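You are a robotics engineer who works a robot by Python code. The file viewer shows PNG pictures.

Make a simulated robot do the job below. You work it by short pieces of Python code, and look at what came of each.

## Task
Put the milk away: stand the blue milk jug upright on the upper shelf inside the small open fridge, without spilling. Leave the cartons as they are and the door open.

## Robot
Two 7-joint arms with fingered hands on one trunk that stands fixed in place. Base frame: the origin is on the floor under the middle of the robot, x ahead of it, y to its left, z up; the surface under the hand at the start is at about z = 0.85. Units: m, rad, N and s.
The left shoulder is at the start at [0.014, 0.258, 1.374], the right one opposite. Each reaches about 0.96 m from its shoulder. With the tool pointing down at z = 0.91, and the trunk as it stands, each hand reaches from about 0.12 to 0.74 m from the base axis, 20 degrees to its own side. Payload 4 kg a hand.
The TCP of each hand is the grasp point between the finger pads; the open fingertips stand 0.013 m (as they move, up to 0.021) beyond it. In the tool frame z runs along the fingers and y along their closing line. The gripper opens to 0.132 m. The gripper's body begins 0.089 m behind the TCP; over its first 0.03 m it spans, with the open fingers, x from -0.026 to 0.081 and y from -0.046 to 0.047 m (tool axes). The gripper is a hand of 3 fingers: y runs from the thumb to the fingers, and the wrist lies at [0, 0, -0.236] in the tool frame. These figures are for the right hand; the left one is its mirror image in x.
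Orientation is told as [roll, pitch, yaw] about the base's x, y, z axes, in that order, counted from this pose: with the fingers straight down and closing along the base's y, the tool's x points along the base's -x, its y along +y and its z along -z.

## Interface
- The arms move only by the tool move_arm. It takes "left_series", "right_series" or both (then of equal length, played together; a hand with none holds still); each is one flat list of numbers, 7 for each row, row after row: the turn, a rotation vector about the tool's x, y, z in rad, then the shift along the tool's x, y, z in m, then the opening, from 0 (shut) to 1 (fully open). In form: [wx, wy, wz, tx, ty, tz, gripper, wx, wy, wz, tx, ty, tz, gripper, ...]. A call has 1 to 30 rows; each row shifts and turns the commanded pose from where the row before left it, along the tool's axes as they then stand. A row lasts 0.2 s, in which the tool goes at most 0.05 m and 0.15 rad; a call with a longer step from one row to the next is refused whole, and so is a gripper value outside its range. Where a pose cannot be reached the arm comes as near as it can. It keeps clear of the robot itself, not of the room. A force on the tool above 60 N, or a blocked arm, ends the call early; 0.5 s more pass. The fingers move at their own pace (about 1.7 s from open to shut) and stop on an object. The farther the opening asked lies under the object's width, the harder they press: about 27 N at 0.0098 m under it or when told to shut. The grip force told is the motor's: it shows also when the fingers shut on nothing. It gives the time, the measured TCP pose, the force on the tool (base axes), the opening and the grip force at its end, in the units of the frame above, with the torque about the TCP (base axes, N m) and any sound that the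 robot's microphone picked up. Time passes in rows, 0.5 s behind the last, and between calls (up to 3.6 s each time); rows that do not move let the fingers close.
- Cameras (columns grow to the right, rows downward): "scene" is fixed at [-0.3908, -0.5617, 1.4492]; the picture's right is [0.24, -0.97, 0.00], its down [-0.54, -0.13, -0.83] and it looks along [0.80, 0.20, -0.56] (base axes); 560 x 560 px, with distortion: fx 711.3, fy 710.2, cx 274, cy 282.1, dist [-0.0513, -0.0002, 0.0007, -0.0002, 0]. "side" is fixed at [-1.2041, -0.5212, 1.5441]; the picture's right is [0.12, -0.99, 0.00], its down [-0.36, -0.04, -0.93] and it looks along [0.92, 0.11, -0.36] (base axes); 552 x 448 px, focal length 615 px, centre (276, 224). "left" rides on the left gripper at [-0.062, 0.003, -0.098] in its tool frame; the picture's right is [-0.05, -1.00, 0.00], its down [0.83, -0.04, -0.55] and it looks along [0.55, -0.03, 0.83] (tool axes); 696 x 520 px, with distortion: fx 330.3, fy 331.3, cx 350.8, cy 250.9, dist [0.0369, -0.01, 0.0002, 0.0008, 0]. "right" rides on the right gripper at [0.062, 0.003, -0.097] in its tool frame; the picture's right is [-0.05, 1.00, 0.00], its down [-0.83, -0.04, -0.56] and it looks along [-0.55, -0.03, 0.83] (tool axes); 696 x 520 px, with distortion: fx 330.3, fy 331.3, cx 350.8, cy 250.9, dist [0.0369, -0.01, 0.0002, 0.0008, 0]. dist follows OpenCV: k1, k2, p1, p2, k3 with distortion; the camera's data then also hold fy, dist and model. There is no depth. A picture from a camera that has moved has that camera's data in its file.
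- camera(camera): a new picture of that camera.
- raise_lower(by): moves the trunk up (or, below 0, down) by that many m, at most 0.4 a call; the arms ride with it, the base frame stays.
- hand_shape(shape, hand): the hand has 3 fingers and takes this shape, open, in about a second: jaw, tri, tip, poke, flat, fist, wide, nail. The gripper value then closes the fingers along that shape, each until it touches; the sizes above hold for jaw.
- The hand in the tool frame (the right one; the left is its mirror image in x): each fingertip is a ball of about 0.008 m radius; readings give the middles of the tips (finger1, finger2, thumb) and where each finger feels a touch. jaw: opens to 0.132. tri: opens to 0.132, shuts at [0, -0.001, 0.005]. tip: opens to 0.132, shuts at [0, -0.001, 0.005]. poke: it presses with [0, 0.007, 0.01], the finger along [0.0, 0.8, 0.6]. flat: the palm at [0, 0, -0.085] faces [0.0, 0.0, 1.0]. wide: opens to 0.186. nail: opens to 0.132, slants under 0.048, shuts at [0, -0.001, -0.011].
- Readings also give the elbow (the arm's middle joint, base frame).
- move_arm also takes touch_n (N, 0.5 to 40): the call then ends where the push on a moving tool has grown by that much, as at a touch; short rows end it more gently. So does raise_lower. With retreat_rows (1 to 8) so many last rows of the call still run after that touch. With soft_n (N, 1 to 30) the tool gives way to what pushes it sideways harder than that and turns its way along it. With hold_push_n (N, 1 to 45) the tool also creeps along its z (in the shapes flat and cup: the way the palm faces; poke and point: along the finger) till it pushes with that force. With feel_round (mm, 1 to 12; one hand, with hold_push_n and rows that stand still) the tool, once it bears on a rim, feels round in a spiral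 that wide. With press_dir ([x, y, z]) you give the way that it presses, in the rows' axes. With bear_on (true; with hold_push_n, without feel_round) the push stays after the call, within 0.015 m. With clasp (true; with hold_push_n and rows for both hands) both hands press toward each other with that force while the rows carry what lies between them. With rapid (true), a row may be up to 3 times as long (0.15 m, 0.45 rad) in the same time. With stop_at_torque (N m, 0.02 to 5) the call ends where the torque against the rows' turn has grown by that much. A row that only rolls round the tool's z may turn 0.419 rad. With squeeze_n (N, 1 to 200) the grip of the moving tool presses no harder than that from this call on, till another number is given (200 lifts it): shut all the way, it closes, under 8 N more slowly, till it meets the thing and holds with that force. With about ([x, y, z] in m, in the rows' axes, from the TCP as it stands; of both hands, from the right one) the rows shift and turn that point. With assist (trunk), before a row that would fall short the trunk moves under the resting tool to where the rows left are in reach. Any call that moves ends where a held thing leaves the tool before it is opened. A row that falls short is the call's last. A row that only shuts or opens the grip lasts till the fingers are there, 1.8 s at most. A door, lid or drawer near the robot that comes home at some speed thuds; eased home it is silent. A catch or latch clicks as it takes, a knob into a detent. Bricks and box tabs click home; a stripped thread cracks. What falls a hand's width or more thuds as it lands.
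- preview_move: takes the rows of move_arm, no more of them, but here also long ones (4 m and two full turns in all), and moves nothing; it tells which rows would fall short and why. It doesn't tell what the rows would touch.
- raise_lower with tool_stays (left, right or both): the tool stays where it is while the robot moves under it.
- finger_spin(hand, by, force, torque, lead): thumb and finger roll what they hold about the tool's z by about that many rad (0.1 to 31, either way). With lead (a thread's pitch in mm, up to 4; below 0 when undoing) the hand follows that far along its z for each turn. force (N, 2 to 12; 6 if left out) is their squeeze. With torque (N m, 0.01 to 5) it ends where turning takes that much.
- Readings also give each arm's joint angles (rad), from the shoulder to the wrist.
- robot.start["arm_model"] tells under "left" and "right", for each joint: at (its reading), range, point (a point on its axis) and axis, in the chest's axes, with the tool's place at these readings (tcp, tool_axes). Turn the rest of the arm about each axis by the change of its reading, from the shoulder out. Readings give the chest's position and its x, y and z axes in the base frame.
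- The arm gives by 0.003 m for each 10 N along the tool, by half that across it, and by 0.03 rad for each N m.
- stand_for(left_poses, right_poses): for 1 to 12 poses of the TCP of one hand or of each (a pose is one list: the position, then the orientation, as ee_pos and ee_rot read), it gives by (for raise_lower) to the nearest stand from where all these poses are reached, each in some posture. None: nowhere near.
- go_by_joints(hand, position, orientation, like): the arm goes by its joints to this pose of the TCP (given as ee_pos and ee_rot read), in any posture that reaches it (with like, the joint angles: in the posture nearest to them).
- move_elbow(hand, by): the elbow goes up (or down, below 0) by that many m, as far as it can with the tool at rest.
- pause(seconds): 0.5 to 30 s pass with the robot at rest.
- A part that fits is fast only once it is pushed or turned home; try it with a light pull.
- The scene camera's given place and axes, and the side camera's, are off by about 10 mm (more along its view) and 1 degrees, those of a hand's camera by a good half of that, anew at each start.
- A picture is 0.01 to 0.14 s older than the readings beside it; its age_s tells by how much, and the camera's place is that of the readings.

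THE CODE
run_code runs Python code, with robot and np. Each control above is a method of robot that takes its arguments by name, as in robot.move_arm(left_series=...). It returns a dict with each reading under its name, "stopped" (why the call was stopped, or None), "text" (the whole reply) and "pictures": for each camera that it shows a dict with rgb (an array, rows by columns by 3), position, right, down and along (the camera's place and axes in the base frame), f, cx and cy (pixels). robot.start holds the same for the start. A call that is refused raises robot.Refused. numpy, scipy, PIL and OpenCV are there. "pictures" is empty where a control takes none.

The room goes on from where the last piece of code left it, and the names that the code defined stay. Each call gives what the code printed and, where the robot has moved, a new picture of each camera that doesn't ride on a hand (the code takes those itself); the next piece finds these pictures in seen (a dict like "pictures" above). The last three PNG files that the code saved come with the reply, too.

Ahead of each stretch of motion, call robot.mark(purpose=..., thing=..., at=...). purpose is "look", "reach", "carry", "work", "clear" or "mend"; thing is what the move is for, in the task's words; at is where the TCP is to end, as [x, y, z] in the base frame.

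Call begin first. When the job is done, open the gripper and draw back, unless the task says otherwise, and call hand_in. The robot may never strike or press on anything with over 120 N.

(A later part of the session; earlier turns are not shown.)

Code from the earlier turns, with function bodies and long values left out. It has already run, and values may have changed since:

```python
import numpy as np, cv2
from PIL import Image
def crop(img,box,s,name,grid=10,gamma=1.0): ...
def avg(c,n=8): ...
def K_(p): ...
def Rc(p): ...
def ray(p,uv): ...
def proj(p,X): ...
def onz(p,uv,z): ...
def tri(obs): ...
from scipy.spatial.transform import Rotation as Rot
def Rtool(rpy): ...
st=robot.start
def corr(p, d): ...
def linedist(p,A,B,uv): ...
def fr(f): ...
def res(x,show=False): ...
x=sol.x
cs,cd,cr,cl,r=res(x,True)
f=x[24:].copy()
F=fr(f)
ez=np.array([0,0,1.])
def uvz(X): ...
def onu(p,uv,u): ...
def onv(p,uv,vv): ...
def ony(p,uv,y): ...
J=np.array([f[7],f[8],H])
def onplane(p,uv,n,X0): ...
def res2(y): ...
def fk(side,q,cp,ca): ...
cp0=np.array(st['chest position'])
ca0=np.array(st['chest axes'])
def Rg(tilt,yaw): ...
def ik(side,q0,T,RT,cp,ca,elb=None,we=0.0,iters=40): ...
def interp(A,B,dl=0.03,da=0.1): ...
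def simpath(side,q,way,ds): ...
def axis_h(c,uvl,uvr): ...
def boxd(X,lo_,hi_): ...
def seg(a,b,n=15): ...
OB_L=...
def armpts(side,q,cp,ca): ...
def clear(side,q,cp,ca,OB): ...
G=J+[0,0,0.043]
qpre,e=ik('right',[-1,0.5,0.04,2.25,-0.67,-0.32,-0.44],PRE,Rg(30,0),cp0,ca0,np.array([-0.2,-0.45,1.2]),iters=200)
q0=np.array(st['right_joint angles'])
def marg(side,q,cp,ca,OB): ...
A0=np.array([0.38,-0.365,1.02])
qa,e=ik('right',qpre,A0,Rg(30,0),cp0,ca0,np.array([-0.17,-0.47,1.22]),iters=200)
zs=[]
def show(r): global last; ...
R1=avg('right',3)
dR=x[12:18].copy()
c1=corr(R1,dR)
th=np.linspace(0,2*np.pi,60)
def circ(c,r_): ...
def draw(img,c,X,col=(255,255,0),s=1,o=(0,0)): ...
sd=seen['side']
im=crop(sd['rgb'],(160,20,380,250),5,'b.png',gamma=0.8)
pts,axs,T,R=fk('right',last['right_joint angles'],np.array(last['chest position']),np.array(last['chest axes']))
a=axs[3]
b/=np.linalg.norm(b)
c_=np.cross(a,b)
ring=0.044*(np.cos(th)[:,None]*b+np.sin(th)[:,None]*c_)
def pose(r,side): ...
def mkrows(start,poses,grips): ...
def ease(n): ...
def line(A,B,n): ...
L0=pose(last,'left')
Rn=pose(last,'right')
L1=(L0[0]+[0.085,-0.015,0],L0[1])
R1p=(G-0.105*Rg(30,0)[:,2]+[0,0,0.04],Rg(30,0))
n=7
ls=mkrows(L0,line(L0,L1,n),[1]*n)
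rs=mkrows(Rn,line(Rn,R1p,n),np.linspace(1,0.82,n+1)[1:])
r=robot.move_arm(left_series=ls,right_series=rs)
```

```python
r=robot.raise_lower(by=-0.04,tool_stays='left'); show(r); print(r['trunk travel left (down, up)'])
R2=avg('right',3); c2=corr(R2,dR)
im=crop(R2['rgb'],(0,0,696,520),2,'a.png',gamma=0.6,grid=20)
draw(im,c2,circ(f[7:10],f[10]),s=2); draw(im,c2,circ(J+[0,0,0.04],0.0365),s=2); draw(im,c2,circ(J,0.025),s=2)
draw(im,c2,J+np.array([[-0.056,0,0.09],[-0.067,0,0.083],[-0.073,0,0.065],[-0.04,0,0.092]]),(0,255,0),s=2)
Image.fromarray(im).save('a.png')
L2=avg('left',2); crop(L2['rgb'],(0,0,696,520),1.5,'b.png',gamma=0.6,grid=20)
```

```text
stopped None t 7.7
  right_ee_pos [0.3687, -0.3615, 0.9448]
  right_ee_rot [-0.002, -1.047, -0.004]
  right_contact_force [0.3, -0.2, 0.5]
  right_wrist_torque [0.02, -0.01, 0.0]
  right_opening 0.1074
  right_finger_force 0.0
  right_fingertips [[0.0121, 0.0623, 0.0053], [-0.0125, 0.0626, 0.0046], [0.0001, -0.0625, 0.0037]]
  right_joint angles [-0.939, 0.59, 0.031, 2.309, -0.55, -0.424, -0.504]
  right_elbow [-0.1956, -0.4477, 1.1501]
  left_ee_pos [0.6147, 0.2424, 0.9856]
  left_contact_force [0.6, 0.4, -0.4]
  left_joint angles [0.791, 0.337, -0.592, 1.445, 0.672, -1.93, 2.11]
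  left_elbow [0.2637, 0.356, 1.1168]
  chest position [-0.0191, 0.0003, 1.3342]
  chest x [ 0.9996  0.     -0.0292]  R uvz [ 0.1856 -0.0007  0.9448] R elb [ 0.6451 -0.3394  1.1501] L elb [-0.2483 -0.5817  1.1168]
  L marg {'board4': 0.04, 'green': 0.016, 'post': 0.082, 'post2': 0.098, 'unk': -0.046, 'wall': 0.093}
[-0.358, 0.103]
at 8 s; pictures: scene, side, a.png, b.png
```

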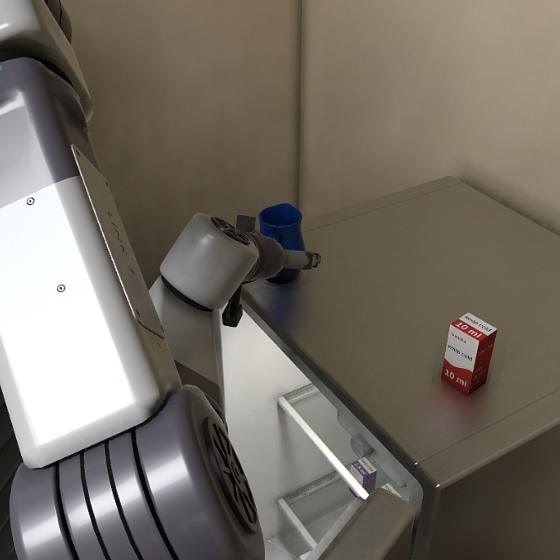

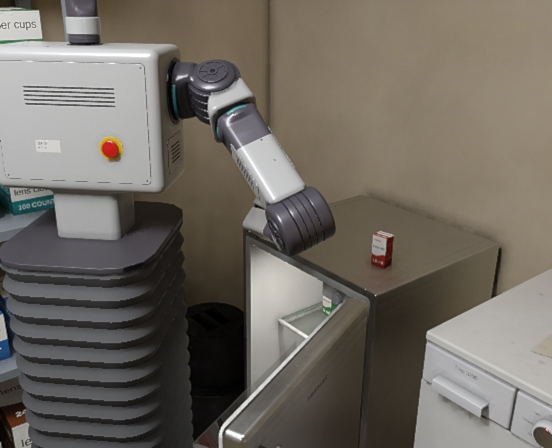

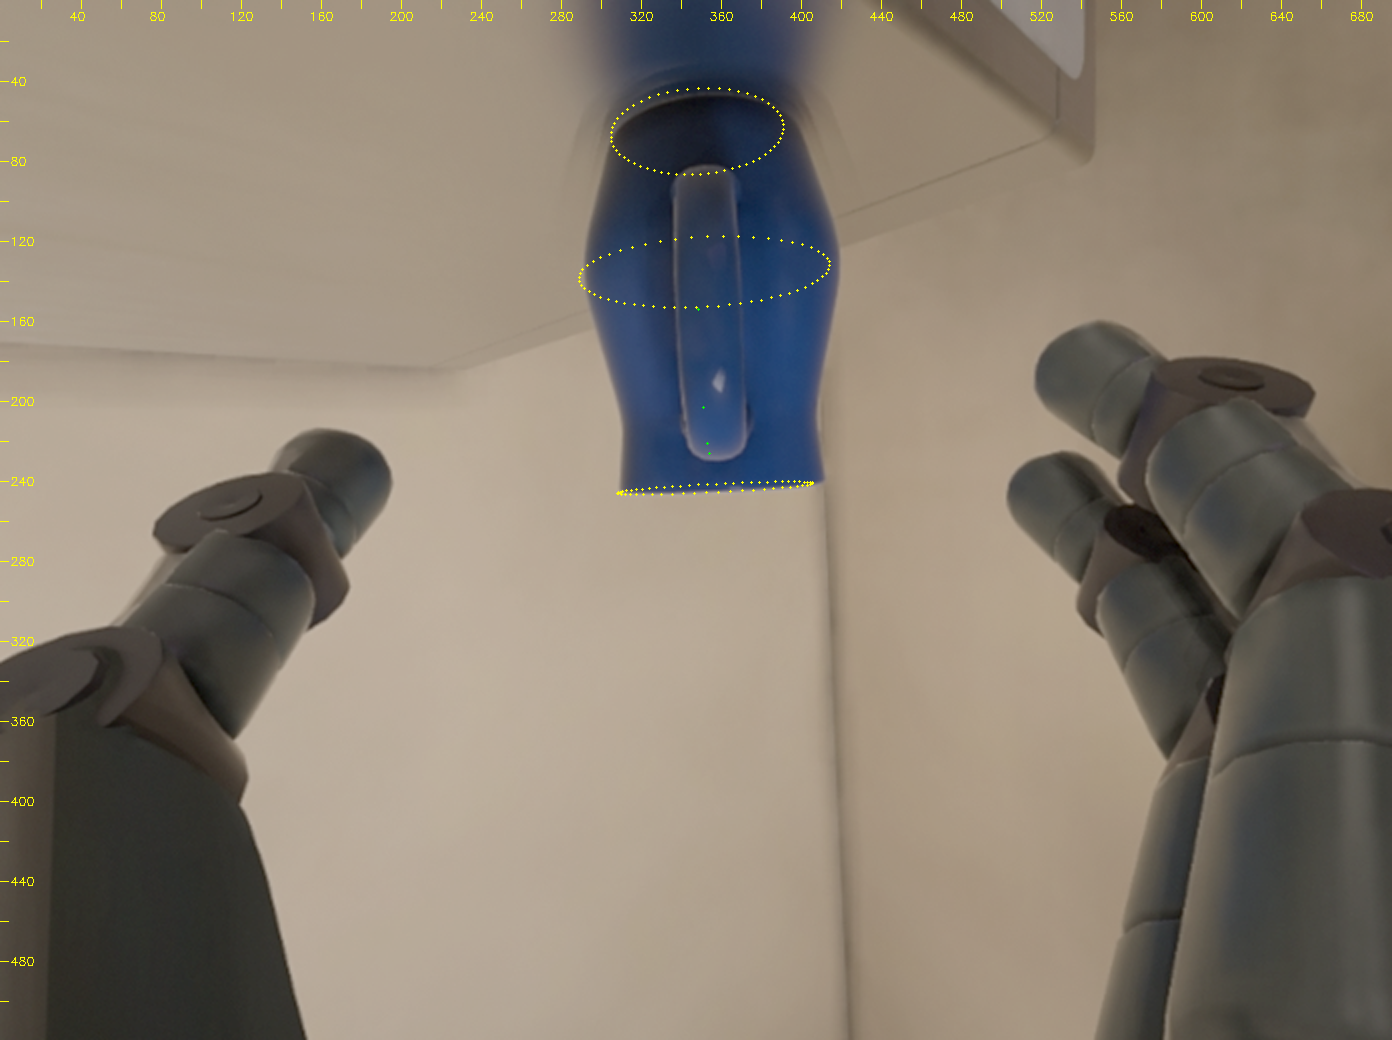

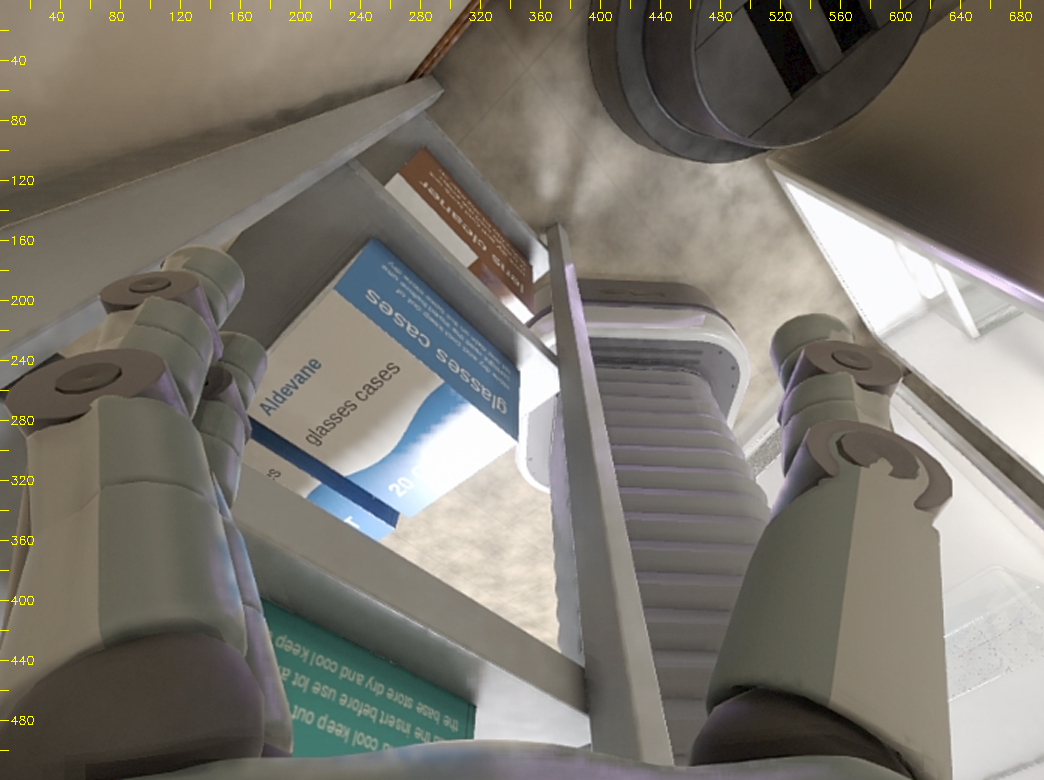

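```python
def chest(d):
    a=0.0128+d*0.41; return np.array([-0.0235+0.11*d,0,1.3738-d]),Rot.from_euler('y',a).as_matrix().T
print(chest(0.04))
def simL(plan):
    q=np.array(last['left_joint angles']); dprev=1.3738-last['chest position'][2]; cur,RL_=fk('left',q,*chest(dprev))[2:]; T0=cur.copy()
    for off,d in plan:
        for k in range(1,11):
            p=cur+(T0+off-cur)*k/10; cp,ca=chest(dprev+(d-dprev)*k/10)
            q,e=ik('left',q,p,RL_,cp,ca)
        cur=T0+off; dprev=d
        print(off,d,q.round(2),round(e,4),uvz(fk('left',q,cp,ca)[0][3]).round(3),marg('left',q,cp,ca,OB_L))
for off in [(0.08,-0.015,0.015),(0.09,-0.015,0.01),(0.095,-0.015,0.0)]:
    simL([(off,0.04),(off,0.11),(off,0.13)]); print()
OB_R={'top':([0,0,0.805],[0.543,0.515,0.85]),'housing':([0.335,0.0,0.755],[0.5,0.12,0.81]),'knob':([0.39,-0.012,0.763],[0.43,0.03,0.803]),'wallL':([0,0,0],[0.038,0.5,0.85]),'wallR':([0.505,0,0],[0.543,0.5,0.85]),'shelf':([0,0.11,0.49],[0.543,0.5,0.505])}
dA=F(0.50,-0.05,0); dB=F(0.71,-0.545,0); dd=(dB-dA)/np.linalg.norm(dB-dA); dn=np.cross(dd,ez); 
if dn@(np.zeros(3)-dA)<0: dn=-dn
def doord(X):
    Y=X-dA; U=np.c_[Y@dd,Y@dn,X[:,2]]
    f_=lambda lo_,hi_: np.linalg.norm(np.maximum(np.maximum(np.array(lo_)-U,U-np.array(hi_)),0),axis=1).min()
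    return round(float(f_([0,-0.05,0],[0.55,0.012,0.85])-0.062),3),round(float(f_([0.04,0,0],[0.5,0.11,0.72])-0.062),3)
def simR(q,way,ds):
    cur=way[0]
    for w,d0,d1 in zip(way[1:],ds[:-1],ds[1:]):
        sg=interp(cur,w,0.02,0.05); mm={}
        for k,(p,R) in enumerate(sg):
            cp,ca=chest(d0+(d1-d0)*(k+1)/len(sg))
            q,e=ik('right',q,p,R,cp,ca)
            for kk,vv in marg('right',q,cp,ca,OB_R).items(): mm[kk]=min(mm.get(kk,9),vv)
        X,pts=armpts('right',q,cp,ca)[:2]; cur=w
        print('tcp',uvz(w[0]).round(3),'q',q.round(2),'e%.3f'%e,'elb',pts[3].round(2),'wr',uvz(pts[5]).round(2),mm,doord(X))
    return q
G=np.array([0.4573,-0.3605,0.8905])
for dB_,yaws in [(0.13,(-3,-8,-18,-28)),(0.11,(-3,-8,-18,-28))]:
  way=[pose(last,'right'),(G,Rg(30,0)),(G+[0,0,0.03],Rg(30,0)),(F(0.15,-0.068,0.92),Rg(30,0)),(F(0.16,-0.068,0.78),Rg(30,yaws[0])),(F(0.16,-0.068,0.78-dB_+0.04),Rg(30,yaws[0])),(F(0.17,-0.03,0.61),Rg(30,yaws[1])),(F(0.19,0.07,0.57),Rg(30,yaws[2])),(F(0.22,0.19,0.565),Rg(30,yaws[3])),(F(0.22,0.19,0.543),Rg(30,yaws[3]))]
  simR(np.array(last['right_joint angles']),way,[0.04]*5+[dB_]*5); print()
```

```text
(array([-0.0191,  0.    ,  1.3338]), array([[ 0.9996,  0.    , -0.0292],
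       [ 0.    ,  1.    ,  0.    ],
       [ 0.0292,  0.    ,  0.9996]]))
(0.08, -0.015, 0.015) 0.04 [ 1.07  0.19 -0.69  0.96  0.69 -1.78  1.99] 0.0 [-0.252 -0.504  1.183] {'board4': 0.018, 'green': 0.08, 'post': 0.052, 'post2': 0.105, 'unk': 0.044, 'wall': 0.047}
(0.08, -0.015, 0.015) 0.11 [ 1.14  0.21 -0.64  1.07  0.7  -1.94  2.03] 0.0001 [-0.267 -0.499  1.128] {'board4': 0.071, 'green': 0.024, 'post': 0.059, 'post2': 0.102, 'unk': 0.015, 'wall': 0.047}
(0.08, -0.015, 0.015) 0.13 [ 1.17  0.21 -0.63  1.09  0.71 -1.97  2.04] 0.0 [-0.271 -0.496  1.115] {'board4': 0.086, 'green': 0.009, 'post': 0.059, 'post2': 0.102, 'unk': 0.013, 'wall': 0.047}

(0.09, -0.015, 0.01) 0.04 [ 1.1   0.16 -0.7   0.87  0.69 -1.74  1.97] 0.0 [-0.25  -0.493  1.194] {'board4': 0.015, 'green': 0.091, 'post': 0.042, 'post2': 0.107, 'unk': 0.058, 'wall': 0.04}
(0.09, -0.015, 0.01) 0.11 [ 1.17  0.19 -0.66  0.99  0.7  -1.9   2.01] 0.0001 [-0.265 -0.491  1.137] {'board4': 0.068, 'green': 0.032, 'post': 0.052, 'post2': 0.103, 'unk': 0.023, 'wall': 0.04}
(0.09, -0.015, 0.01) 0.13 [ 1.2   0.19 -0.64  1.02  0.71 -1.94  2.01] 0.0 [-0.269 -0.489  1.123] {'board4': 0.084, 'green': 0.017, 'post': 0.053, 'post2': 0.102, 'unk': 0.019, 'wall': 0.04}

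(0.095, -0.015, 0.0) 0.04 [ 1.12  0.14 -0.72  0.8   0.69 -1.7   1.95] 0.0 [-0.247 -0.487  1.199] {'board4': 0.014, 'green': 0.095, 'post': 0.036, 'post2': 0.109, 'unk': 0.065, 'wall': 0.037}
(0.095, -0.015, 0.0) 0.11 [ 1.18  0.18 -0.67  0.95  0.7  -1.86  1.99] 0.0001 [-0.263 -0.488  1.139] {'board4': 0.068, 'green': 0.034, 'post': 0.048, 'post2': 0.104, 'unk': 0.026, 'wall': 0.037}
(0.095, -0.015, 0.0) 0.13 [ 1.21  0.18 -0.65  0.97  0.7  -1.91  2.  ] 0.0 [-0.267 -0.486  1.124] {'board4': 0.084, 'green': 0.019, 'post': 0.05, 'post2': 0.103, 'unk': 0.022, 'wall': 0.037}

tcp [0.122 0.061 0.89 ] q [-0.54  0.64 -0.17  2.02 -0.47 -0.45 -0.51] e0.000 elb [-0.1  -0.46  1.09] wr [ 0.27 -0.08  1.01] {'top': 0.055, 'housing': 0.152, 'knob': 0.194, 'wallL': 0.141, 'wallR': 0.211, 'shelf': 0.416} (0.125, 0.238)
tcp [0.122 0.061 0.92 ] q [-0.56  0.71 -0.16  2.11 -0.41 -0.52 -0.5 ] e0.000 elb [-0.1  -0.48  1.1 ] wr [ 0.27 -0.08  1.04] {'top': 0.07, 'housing': 0.163, 'knob': 0.205, 'wallL': 0.15, 'wallR': 0.216, 'shelf': 0.43} (0.141, 0.262)
tcp [ 0.15  -0.068  0.92 ] q [-0.89  0.43 -0.16  2.27 -0.79 -0.45 -0.5 ] e0.000 elb [-0.21 -0.39  1.12] wr [ 0.29 -0.21  1.04] {'top': 0.088, 'housing': 0.174, 'knob': 0.214, 'wallL': 0.164, 'wallR': 0.231, 'shelf': 0.45} (0.162, 0.261)
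tcp [ 0.16  -0.068  0.78 ] q [-0.74 -0.1   0.06  1.8  -1.12  0.04 -0.5 ] e0.000 elb [-0.19 -0.23  1.07] wr [ 0.3  -0.22  0.9 ] {'top': 0.099, 'housing': 0.136, 'knob': 0.166, 'wallL': 0.194, 'wallR': 0.258, 'shelf': 0.375} (0.175, 0.156)
tcp [ 0.16  -0.068  0.69 ] q [-0.73 -0.13  0.07  1.81 -1.12  0.07 -0.52] e0.000 elb [-0.19 -0.22  0.98] wr [ 0.3  -0.22  0.81] {'top': 0.099, 'housing': 0.134, 'knob': 0.163, 'wallL': 0.194, 'wallR': 0.256, 'shelf': 0.308} (0.15, 0.106)
tcp [ 0.17 -0.03  0.61] q [-0.47 -0.32  0.33  1.49 -1.06  0.25 -0.76] e0.000 elb [-0.11 -0.16  0.95] wr [ 0.29 -0.19  0.73] {'top': 0.11, 'housing': 0.126, 'knob': 0.154, 'wallL': 0.179, 'wallR': 0.24, 'shelf': 0.231} (0.173, 0.075)
tcp [0.19 0.07 0.57] q [-0.16 -0.3   0.55  1.22 -0.96  0.23 -0.89] e0.000 elb [-0.02 -0.17  0.91] wr [ 0.28 -0.11  0.69] {'top': 0.113, 'housing': 0.091, 'knob': 0.119, 'wallL': 0.154, 'wallR': 0.203, 'shelf': 0.136} (0.152, 0.068)
tcp [0.22  0.19  0.565] q [ 0.15 -0.18  0.76  0.95 -0.88  0.18 -1.  ] e0.000 elb [ 0.08 -0.22  0.91] wr [ 0.28 -0.01  0.68] {'top': 0.063, 'housing': 0.041, 'knob': 0.085, 'wallL': 0.155, 'wallR': 0.179, 'shelf': 0.076} (0.15, 0.082)
tcp [0.22  0.19  0.543] q [ 0.23 -0.17  0.86  0.82 -0.84  0.25 -1.13] e0.000 elb [ 0.1  -0.22  0.91] wr [ 0.28 -0.01  0.66] {'top': 0.07, 'housing': 0.048, 'knob': 0.09, 'wallL': 0.166, 'wallR': 0.179, 'shelf': 0.054} (0.152, 0.087)

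tcp [0.122 0.061 0.89 ] q [-0.54  0.64 -0.17  2.02 -0.47 -0.45 -0.51] e0.000 elb [-0.1  -0.46  1.09] wr [ 0.27 -0.08  1.01] {'top': 0.055, 'housing': 0.152, 'knob': 0.194, 'wallL': 0.141, 'wallR': 0.211, 'shelf': 0.416} (0.125, 0.238)
tcp [0.122 0.061 0.92 ] q [-0.56  0.71 -0.16  2.11 -0.41 -0.52 -0.5 ] e0.000 elb [-0.1  -0.48  1.1 ] wr [ 0.27 -0.08  1.04] {'top': 0.07, 'housing': 0.163, 'knob': 0.205, 'wallL': 0.15, 'wallR': 0.216, 'shelf': 0.43} (0.141, 0.262)
tcp [ 0.15  -0.068  0.92 ] q [-0.89  0.43 -0.16  2.27 -0.79 -0.45 -0.5 ] e0.000 elb [-0.21 -0.39  1.12] wr [ 0.29 -0.21  1.04] {'top': 0.088, 'housing': 0.174, 'knob': 0.214, 'wallL': 0.164, 'wallR': 0.231, 'shelf': 0.45} (0.162, 0.261)
tcp [ 0.16  -0.068  0.78 ] q [-0.74 -0.1   0.06  1.8  -1.12  0.04 -0.5 ] e0.000 elb [-0.19 -0.23  1.07] wr [ 0.3  -0.22  0.9 ] {'top': 0.099, 'housing': 0.136, 'knob': 0.166, 'wallL': 0.194, 'wallR': 0.258, 'shelf': 0.375} (0.175, 0.156)
tcp [ 0.16  -0.068  0.71 ] q [-0.73 -0.12  0.07  1.81 -1.12  0.06 -0.52] e0.000 elb [-0.19 -0.22  1.  ] wr [ 0.3  -0.22  0.83] {'top': 0.099, 'housing': 0.134, 'knob': 0.163, 'wallL': 0.194, 'wallR': 0.256, 'shelf': 0.322} (0.153, 0.116)
tcp [ 0.17 -0.03  0.61] q [-0.42 -0.34  0.38  1.41 -1.03  0.3  -0.84] e0.000 elb [-0.1  -0.15  0.96] wr [ 0.29 -0.19  0.73] {'top': 0.103, 'housing': 0.124, 'knob': 0.153, 'wallL': 0.179, 'wallR': 0.24, 'shelf': 0.231} (0.173, 0.075)
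tcp [0.19 0.07 0.57] q [-0.1  -0.3   0.61  1.12 -0.91  0.28 -0.99] e0.000 elb [-0.   -0.17  0.93] wr [ 0.28 -0.11  0.69] {'top': 0.113, 'housing': 0.091, 'knob': 0.119, 'wallL': 0.154, 'wallR': 0.203, 'shelf': 0.136} (0.152, 0.069)
tcp [0.22  0.19  0.565] q [ 0.21 -0.16  0.84  0.83 -0.81  0.23 -1.15] e0.000 elb [ 0.1  -0.22  0.93] wr [ 0.28 -0.01  0.68] {'top': 0.058, 'housing': 0.04, 'knob': 0.084, 'wallL': 0.155, 'wallR': 0.179, 'shelf': 0.076} (0.151, 0.088)
tcp [0.22  0.19  0.543] q [ 0.29 -0.13  0.93  0.67 -0.76  0.31 -1.27] e0.000 elb [ 0.12 -0.24  0.94] wr [ 0.28 -0.01  0.66] {'top': 0.064, 'housing': 0.046, 'knob': 0.089, 'wallL': 0.166, 'wallR': 0.179, 'shelf': 0.054} (0.152, 0.091)
at 8 s; pictures: none, as the robot has not moved
```

```python
L0=pose(last,'left'); Rn=pose(last,'right')
L2p=(L0[0]+[0.085,-0.015,0.012],L0[1])
n=8
ls=mkrows(L0,line(L0,L2p,n),[1]*n); rs=mkrows(Rn,line(Rn,(G,Rg(30,0)),n),[0.82]*n)
robot.mark(purpose='reach',thing='blue milk jug',at=list(G))
r=robot.move_arm(left_series=ls,right_series=rs); show(r)
R3=avg('right',3); c3=corr(R3,dR)
im=crop(R3['rgb'],(0,0,696,520),2,'a.png',gamma=0.6,grid=20)
draw(im,c3,circ(f[7:10],f[10]),s=2); draw(im,c3,circ(J+[0,0,0.04],0.0365),s=2); draw(im,c3,circ(J,0.025),s=2)
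draw(im,c3,J+np.array([[-0.056,0,0.09],[-0.067,0,0.083],[-0.073,0,0.065],[-0.04,0,0.092]]),(0,255,0),s=2)
Image.fromarray(im).save('a.png')
```

```text
stopped None t 9.8
  right_ee_pos [0.4563, -0.3623, 0.8896]
  right_ee_rot [-0.001, -1.048, 0.003]
  right_contact_force [0.2, -0.5, -0.1]
  right_wrist_torque [0.01, 0.0, 0.0]
  right_opening 0.1074
  right_finger_force 0.0
  right_fingertips [[0.0121, 0.0623, 0.0053], [-0.0125, 0.0626, 0.0046], [0.0001, -0.0625, 0.0037]]
  right_joint angles [-0.555, 0.635, -0.164, 2.026, -0.476, -0.447, -0.511]
  right_elbow [-0.1067, -0.457, 1.0849]
  left_ee_pos [0.7003, 0.2272, 0.996]
  left_contact_force [-0.4, -0.1, -0.1]
  left_joint angles [1.079, 0.171, -0.681, 0.915, 0.672, -1.766, 1.977]
  left_elbow [0.3253, 0.2962, 1.1896]
  chest position [-0.0181, -0.0006, 1.3343]
  chest x [ 0.9995  0.     -0.0303]  R uvz [0.1243 0.0619 0.8896] R elb [ 0.5889 -0.2698  1.0849] L elb [-0.2494 -0.4959  1.1896]
  L marg {'board4': 0.017, 'green': 0.084, 'post': 0.045, 'post2': 0.107, 'unk': 0.051, 'wall': 0.044}
   ["left joints allow a turn about the tool's z of: [5.061, -1.222]", "right joints allow a turn about the tool's z of: [2.443, -3.491]"]
at 10 s; pictures: scene, side, a.png
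```

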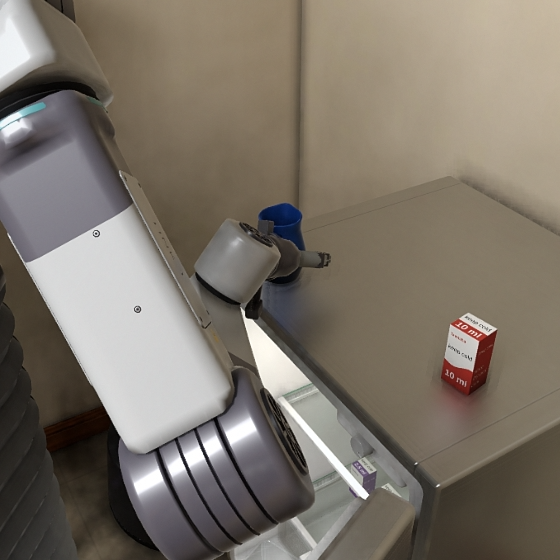

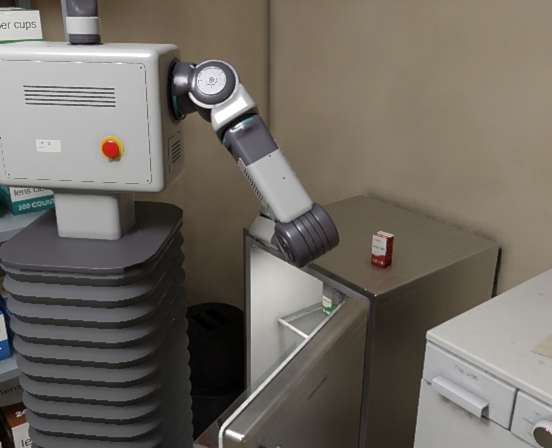

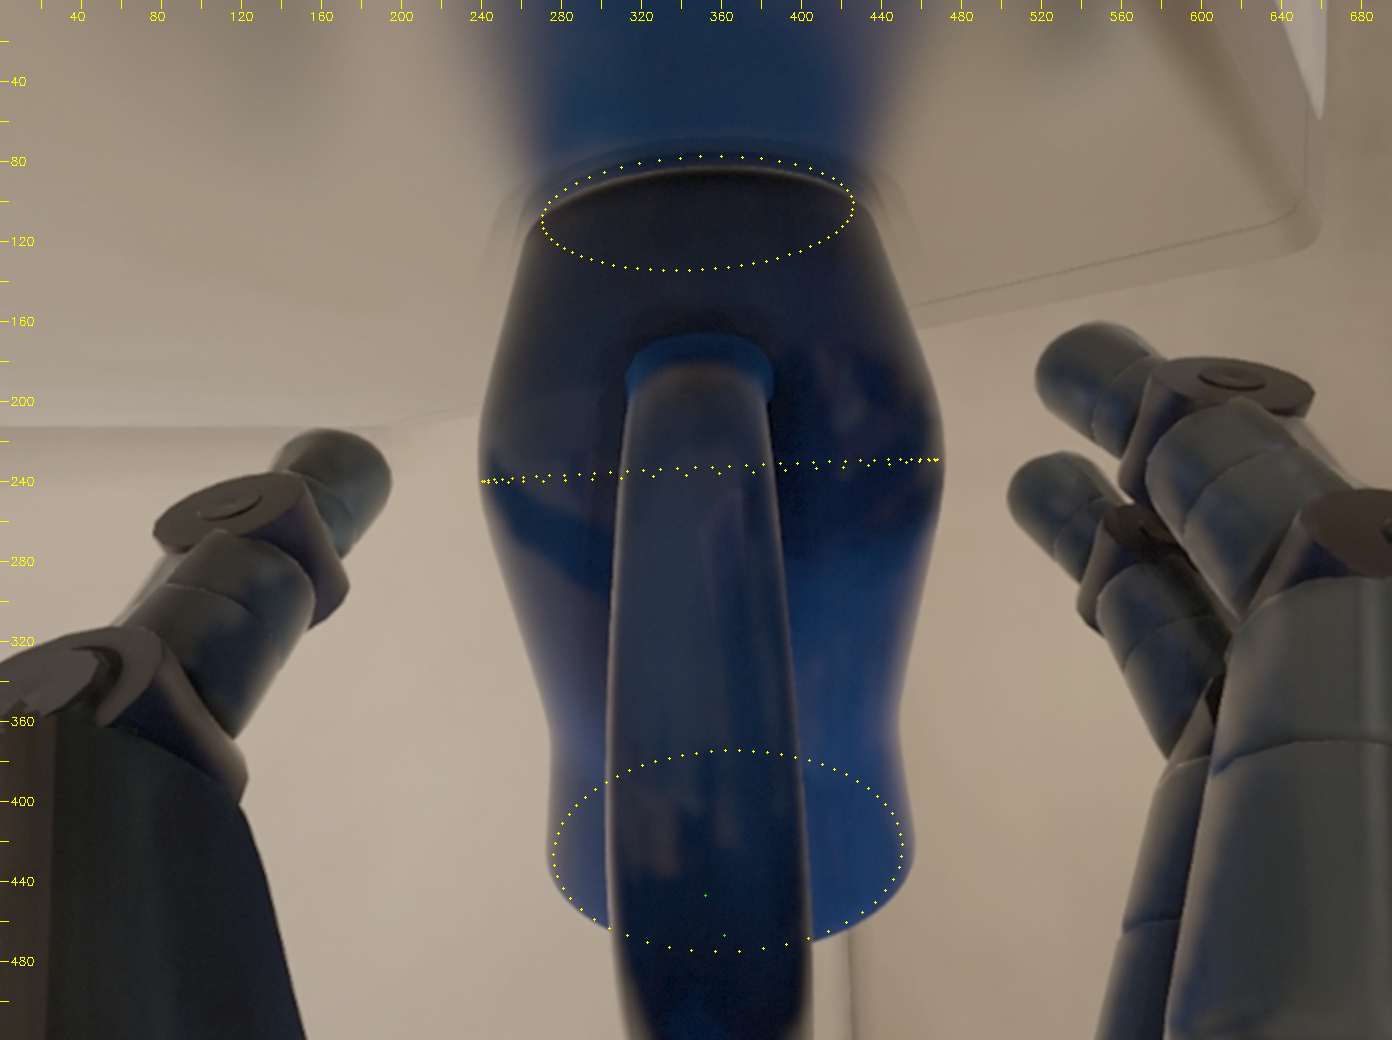

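```python
rs=[]
for g in (0.7,0.6,0.54,0.0,0.0): rs+=[0,0,0,0,0,0,g]
r=robot.move_arm(right_series=rs,squeeze_n=20); show(r); print(r['text'])
R4=avg('right',3); c4=corr(R4,dR)
im=crop(R4['rgb'],(0,0,696,520),2,'a.png',gamma=0.6,grid=20)
draw(im,c4,circ(f[7:10],f[10]),s=2); draw(im,c4,circ(J+[0,0,0.04],0.0365),s=2); draw(im,c4,circ(J,0.025),s=2)
Image.fromarray(im).save('a.png')
```

```text
stopped None t 12.9
  right_ee_pos [0.4564, -0.3624, 0.8893]
  right_ee_rot [0.005, -1.048, -0.001]
  right_contact_force [0.4, 0.3, 0.2]
  right_wrist_torque [0.04, 0.01, 0.01]
  right_opening 0.0653
  right_finger_force 19.8
  right_fingertips [[0.0121, 0.04, 0.0059], [-0.0121, 0.041, 0.0039], [-0.0002, -0.0418, 0.0042]]
  right_joint angles [-0.555, 0.637, -0.164, 2.026, -0.473, -0.447, -0.51]
  right_elbow [-0.1063, -0.4545, 1.0886]
  left_ee_pos [0.7005, 0.2269, 0.9959]
  left_contact_force [-0.5, 1.2, -0.2]
  left_joint angles [1.079, 0.171, -0.681, 0.915, 0.672, -1.766, 1.977]
  left_elbow [0.326, 0.2943, 1.1869]
  chest position [-0.018, -0.0007, 1.3343]
  chest x [ 0.9995  0.     -0.0304]  R uvz [0.1243 0.062  0.8893] R elb [ 0.5869 -0.2713  1.0886] L elb [-0.2486 -0.494   1.1869]
  L marg {'board4': 0.017, 'green': 0.084, 'post': 0.045, 'post2': 0.107, 'unk': 0.051, 'wall': 0.044}
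   ["right joints allow a turn about the tool's z of: [2.443, -3.491]"]
t: 12.9
left_ee_pos: [0.7005, 0.2269, 0.9959]
left_ee_rot: [0.001, 0.003, -0.001]
left_contact_force: [-0.5, 1.2, -0.2]
left_mean force: [0.05, 0.1, -0.02]
left_wrist_torque: [-0.01, 0.03, 0.02]
left_opening: 0.1317
left_finger_force: 0.0
left_shape: jaw
left_fingertips: [[-0.0129, 0.0743, 0.005], [0.0115, 0.0743, 0.0049], [0.0006, -0.075, 0.0041]]
left_joint angles: [1.079, 0.171, -0.681, 0.915, 0.672, -1.766, 1.977]
left_elbow: [0.326, 0.2943, 1.1869]
right_ee_pos: [0.4564, -0.3624, 0.8893]
right_ee_rot: [0.005, -1.048, -0.001]
right_contact_force: [0.4, 0.3, 0.2]
right_mean force: [-0.04, 0.13, -0.1]
right_wrist_torque: [0.04, 0.01, 0.01]
right_opening: 0.0653
right_finger_force: 19.8
right_shape: jaw
right_fingertips: [[0.0121, 0.04, 0.0059], [-0.0121, 0.041, 0.0039], [-0.0002, -0.0418, 0.0042]]
right_touch: [[0.0102, 0.0349, 0.0048], [-0.0101, 0.0353, 0.0055], [-0.0016, -0.0357, 0.0027]]
right_joint angles: [-0.555, 0.637, -0.164, 2.026, -0.473, -0.447, -0.51]
right_elbow: [-0.1063, -0.4545, 1.0886]
right joints allow a turn about the tool's z of: [2.443, -3.491]
trunk travel left (down, up): [-0.358, 0.103]
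chest position: [-0.018, -0.0007, 1.3343]
chest axes: [[0.9995, 0.0, -0.0304], [0.0, 1.0, 0.0008], [0.0304, -0.0008, 0.9995]]
at 13 s; pictures: scene, side, a.png
```

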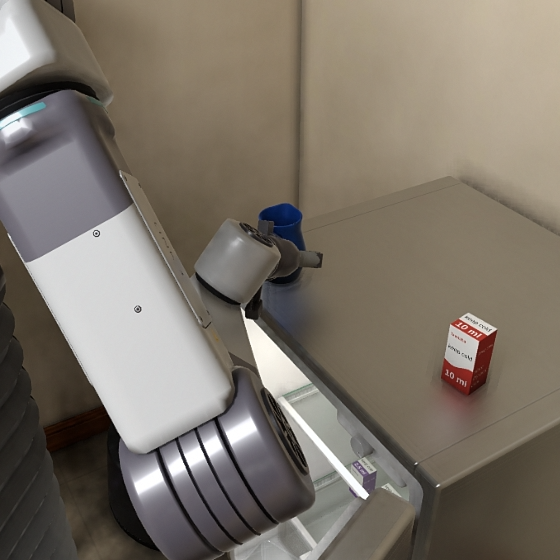

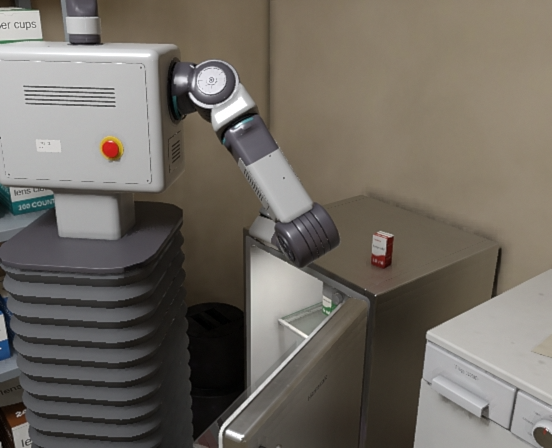

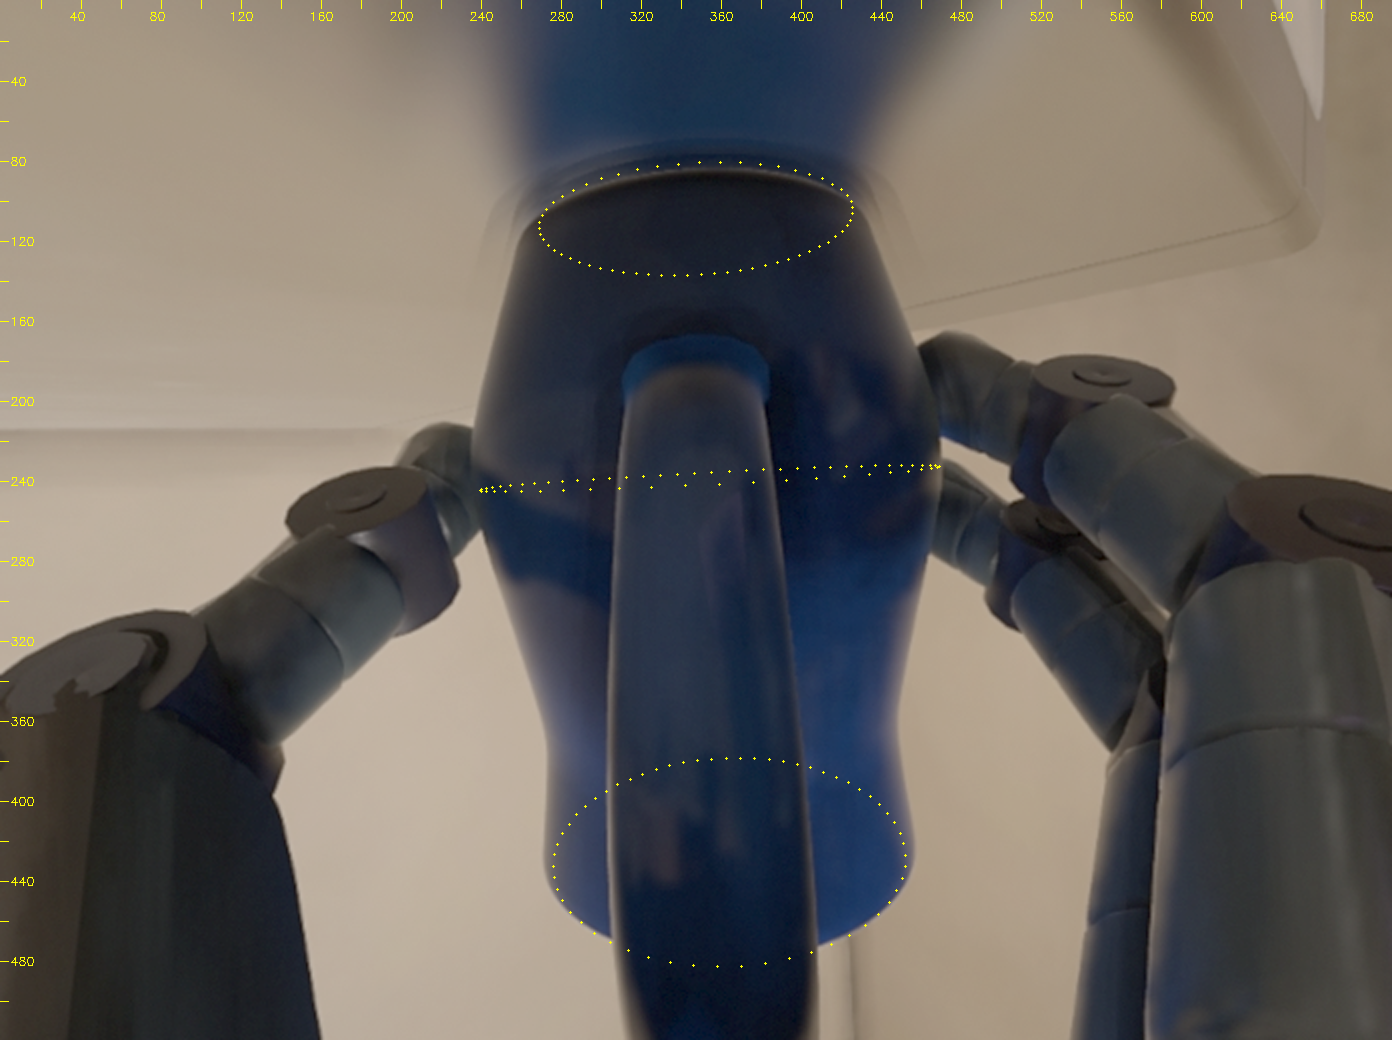

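```python
PLACE=F(0.22,0.195,0.542)
robot.mark(purpose='carry',thing='blue milk jug',at=list(PLACE))
Rn=(np.array(last['right_ee_pos']),Rg(30,0)); GRASP=Rn
n=5
rs=mkrows(Rn,line(Rn,(Rn[0]+[0,0,0.025],Rn[1]),n),[0]*n)
r=robot.move_arm(right_series=rs); show(r); print(r.get('right_touch'))
R5=avg('right',3)
im=np.hstack([R4['rgb'][:,180:540],R5['rgb'][:,180:540]]); im=(255*(im/255.)**0.6).astype(np.uint8)
Image.fromarray(im).resize((1440,1040)).save('a.png')
for yaws in [(8,10,3,-8,-20),(5,5,0,-10,-22),(10,12,8,-3,-15)]:
  dB_=0.12
  way=[pose(last,'right'),(F(0.16,-0.07,0.915),Rg(30,yaws[0])),(F(0.17,-0.07,0.80),Rg(30,yaws[1])),(F(0.17,-0.07,0.80-dB_+0.04),Rg(30,yaws[1])),(F(0.18,-0.03,0.62),Rg(30,yaws[2])),(F(0.2,0.07,0.57),Rg(30,yaws[3])),(F(0.22,0.195,0.565),Rg(30,yaws[4])),(F(0.22,0.195,0.542),Rg(30,yaws[4]))]
  simR(np.array(last['right_joint angles']),way,[0.04]*3+[dB_]*5); print()
```

```text
stopped None t 14.2
  right_ee_pos [0.4566, -0.3612, 0.9146]
  right_ee_rot [0.005, -1.046, -0.002]
  right_contact_force [0.9, -0.7, -3.4]
  right_wrist_torque [0.04, 0.02, 0.0]
  right_opening 0.0652
  right_finger_force 19.6
  right_fingertips [[0.0121, 0.04, 0.0059], [-0.0121, 0.041, 0.0039], [-0.0002, -0.0418, 0.0042]]
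  right_joint angles [-0.574, 0.696, -0.154, 2.103, -0.426, -0.508, -0.51]
  right_elbow [-0.1041, -0.4696, 1.0994]
  left_ee_pos [0.7005, 0.2269, 0.9958]
  left_contact_force [0.1, 0.4, -0.5]
  left_joint angles [1.079, 0.171, -0.681, 0.916, 0.672, -1.766, 1.977]
  left_elbow [0.326, 0.2943, 1.1869]
  chest position [-0.0177, -0.001, 1.3343]
  chest x [ 0.9995  0.     -0.0306]  R uvz [0.1233 0.0613 0.9146] R elb [ 0.596  -0.2591  1.0994] L elb [-0.2486 -0.494   1.1869]
  L marg {'board4': 0.017, 'green': 0.084, 'post': 0.045, 'post2': 0.108, 'unk': 0.051, 'wall': 0.044}
   ["right joints allow a turn about the tool's z of: [2.443, -3.491]"]
[[0.0098, 0.0352, 0.0049], [-0.0096, 0.0354, 0.005], [-0.0008, -0.036, 0.0033]]
tcp [ 0.16  -0.07   0.915] q [-0.95  0.52 -0.09  2.26 -0.69 -0.3  -0.55] e0.000 elb [-0.21 -0.42  1.14] wr [ 0.32 -0.19  1.03] {'top': 0.082, 'housing': 0.166, 'knob': 0.203, 'wallL': 0.163, 'wallR': 0.227, 'shelf': 0.444} (0.167, 0.245)
tcp [ 0.17 -0.07  0.8 ] q [-0.81  0.26 -0.05  1.89 -0.79  0.03 -0.63] e0.000 elb [-0.2  -0.34  1.09] wr [ 0.34 -0.19  0.92] {'top': 0.084, 'housing': 0.114, 'knob': 0.142, 'wallL': 0.207, 'wallR': 0.214, 'shelf': 0.382} (0.118, 0.146)
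tcp [ 0.17 -0.07  0.72] q [-0.8   0.25 -0.04  1.9  -0.79  0.04 -0.65] e0.000 elb [-0.2  -0.34  1.01] wr [ 0.34 -0.19  0.84] {'top': 0.084, 'housing': 0.106, 'knob': 0.128, 'wallL': 0.207, 'wallR': 0.205, 'shelf': 0.319} (0.066, 0.087)
tcp [ 0.18 -0.03  0.62] q [-0.56  0.    0.11  1.51 -0.77  0.22 -0.83] e0.000 elb [-0.14 -0.26  0.96] wr [ 0.33 -0.17  0.74] {'top': 0.086, 'housing': 0.095, 'knob': 0.116, 'wallL': 0.195, 'wallR': 0.195, 'shelf': 0.227} (0.112, 0.03)
tcp [0.2  0.07 0.57] q [-0.26 -0.04  0.29  1.18 -0.69  0.24 -0.93] e0.000 elb [-0.05 -0.25  0.92] wr [ 0.32 -0.09  0.69] {'top': 0.104, 'housing': 0.067, 'knob': 0.083, 'wallL': 0.179, 'wallR': 0.159, 'shelf': 0.129} (0.108, 0.019)
tcp [0.22  0.195 0.565] q [ 0.06  0.    0.47  0.89 -0.61  0.19 -1.02] e0.000 elb [ 0.05 -0.27  0.91] wr [0.31 0.01 0.68] {'top': 0.055, 'housing': 0.018, 'knob': 0.053, 'wallL': 0.179, 'wallR': 0.148, 'shelf': 0.074} (0.116, 0.044)
tcp [0.22  0.195 0.542] q [ 0.14  0.01  0.54  0.73 -0.59  0.27 -1.13] e0.000 elb [ 0.08 -0.27  0.92] wr [0.31 0.01 0.66] {'top': 0.062, 'housing': 0.025, 'knob': 0.059, 'wallL': 0.18, 'wallR': 0.152, 'shelf': 0.051} (0.12, 0.049)

tcp [ 0.16  -0.07   0.915] q [-0.94  0.47 -0.11  2.27 -0.73 -0.34 -0.53] e0.000 elb [-0.22 -0.41  1.14] wr [ 0.32 -0.2   1.03] {'top': 0.082, 'housing': 0.167, 'knob': 0.205, 'wallL': 0.163, 'wallR': 0.228, 'shelf': 0.444} (0.165, 0.247)
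tcp [ 0.17 -0.07  0.8 ] q [-0.81  0.16 -0.03  1.89 -0.87 -0.   -0.6 ] e0.000 elb [-0.21 -0.31  1.08] wr [ 0.33 -0.2   0.92] {'top': 0.091, 'housing': 0.123, 'knob': 0.15, 'wallL': 0.206, 'wallR': 0.23, 'shelf': 0.386} (0.133, 0.151)
tcp [ 0.17 -0.07  0.72] q [-0.8   0.14 -0.02  1.9  -0.88  0.02 -0.61] e0.000 elb [-0.21 -0.3   1.01] wr [ 0.33 -0.2   0.84] {'top': 0.091, 'housing': 0.115, 'knob': 0.14, 'wallL': 0.206, 'wallR': 0.223, 'shelf': 0.324} (0.089, 0.097)
tcp [ 0.18 -0.03  0.62] q [-0.55 -0.08  0.16  1.5  -0.85  0.23 -0.8 ] e0.000 elb [-0.14 -0.23  0.96] wr [ 0.32 -0.17  0.74] {'top': 0.092, 'housing': 0.102, 'knob': 0.125, 'wallL': 0.193, 'wallR': 0.205, 'shelf': 0.23} (0.135, 0.04)
tcp [0.2  0.07 0.57] q [-0.24 -0.1   0.35  1.18 -0.76  0.25 -0.9 ] e0.000 elb [-0.05 -0.23  0.92] wr [ 0.32 -0.1   0.69] {'top': 0.106, 'housing': 0.071, 'knob': 0.089, 'wallL': 0.176, 'wallR': 0.166, 'shelf': 0.131} (0.115, 0.027)
tcp [0.22  0.195 0.565] q [ 0.09 -0.04  0.55  0.88 -0.69  0.19 -1.02] e0.000 elb [ 0.06 -0.26  0.91] wr [0.3  0.01 0.68] {'top': 0.057, 'housing': 0.022, 'knob': 0.061, 'wallL': 0.176, 'wallR': 0.155, 'shelf': 0.074} (0.125, 0.055)
tcp [0.22  0.195 0.542] q [ 0.17 -0.04  0.64  0.73 -0.66  0.27 -1.14] e0.000 elb [ 0.09 -0.26  0.92] wr [0.3  0.01 0.66] {'top': 0.063, 'housing': 0.03, 'knob': 0.067, 'wallL': 0.176, 'wallR': 0.159, 'shelf': 0.052} (0.129, 0.06)

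tcp [ 0.16  -0.07   0.915] q [-0.96  0.55 -0.08  2.26 -0.66 -0.27 -0.56] e0.000 elb [-0.21 -0.43  1.15] wr [ 0.33 -0.19  1.03] {'top': 0.082, 'housing': 0.165, 'knob': 0.202, 'wallL': 0.164, 'wallR': 0.226, 'shelf': 0.444} (0.168, 0.244)
tcp [ 0.17 -0.07  0.8 ] q [-0.81  0.31 -0.06  1.88 -0.75  0.04 -0.65] e0.000 elb [-0.2  -0.36  1.09] wr [ 0.34 -0.18  0.92] {'top': 0.081, 'housing': 0.111, 'knob': 0.138, 'wallL': 0.207, 'wallR': 0.208, 'shelf': 0.381} (0.113, 0.144)
tcp [ 0.17 -0.07  0.72] q [-0.8   0.29 -0.05  1.9  -0.75  0.05 -0.66] e0.000 elb [-0.2  -0.35  1.02] wr [ 0.34 -0.18  0.84] {'top': 0.081, 'housing': 0.103, 'knob': 0.123, 'wallL': 0.207, 'wallR': 0.198, 'shelf': 0.317} (0.059, 0.083)
tcp [ 0.18 -0.03  0.62] q [-0.57  0.11  0.05  1.5  -0.72  0.24 -0.82] e0.000 elb [-0.15 -0.3   0.96] wr [ 0.34 -0.15  0.74] {'top': 0.082, 'housing': 0.086, 'knob': 0.102, 'wallL': 0.197, 'wallR': 0.177, 'shelf': 0.222} (0.082, 0.015)
tcp [0.2  0.07 0.57] q [-0.29  0.06  0.2   1.17 -0.64  0.27 -0.9 ] e0.000 elb [-0.06 -0.28  0.92] wr [ 0.34 -0.08  0.69] {'top': 0.097, 'housing': 0.058, 'knob': 0.07, 'wallL': 0.186, 'wallR': 0.141, 'shelf': 0.125} (0.092, -0.002)
tcp [0.22  0.195 0.565] q [ 0.02  0.1   0.34  0.87 -0.56  0.22 -0.96] e0.000 elb [ 0.04 -0.3   0.91] wr [0.32 0.02 0.68] {'top': 0.05, 'housing': 0.008, 'knob': 0.035, 'wallL': 0.186, 'wallR': 0.131, 'shelf': 0.074} (0.094, 0.024)
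tcp [0.22  0.195 0.542] q [ 0.1   0.09  0.39  0.72 -0.53  0.3  -1.06] e0.000 elb [ 0.07 -0.3   0.92] wr [0.32 0.02 0.66] {'top': 0.057, 'housing': 0.015, 'knob': 0.041, 'wallL': 0.188, 'wallR': 0.134, 'shelf': 0.051} (0.1, 0.029)
at 14 s; pictures: scene, side, a.png
```

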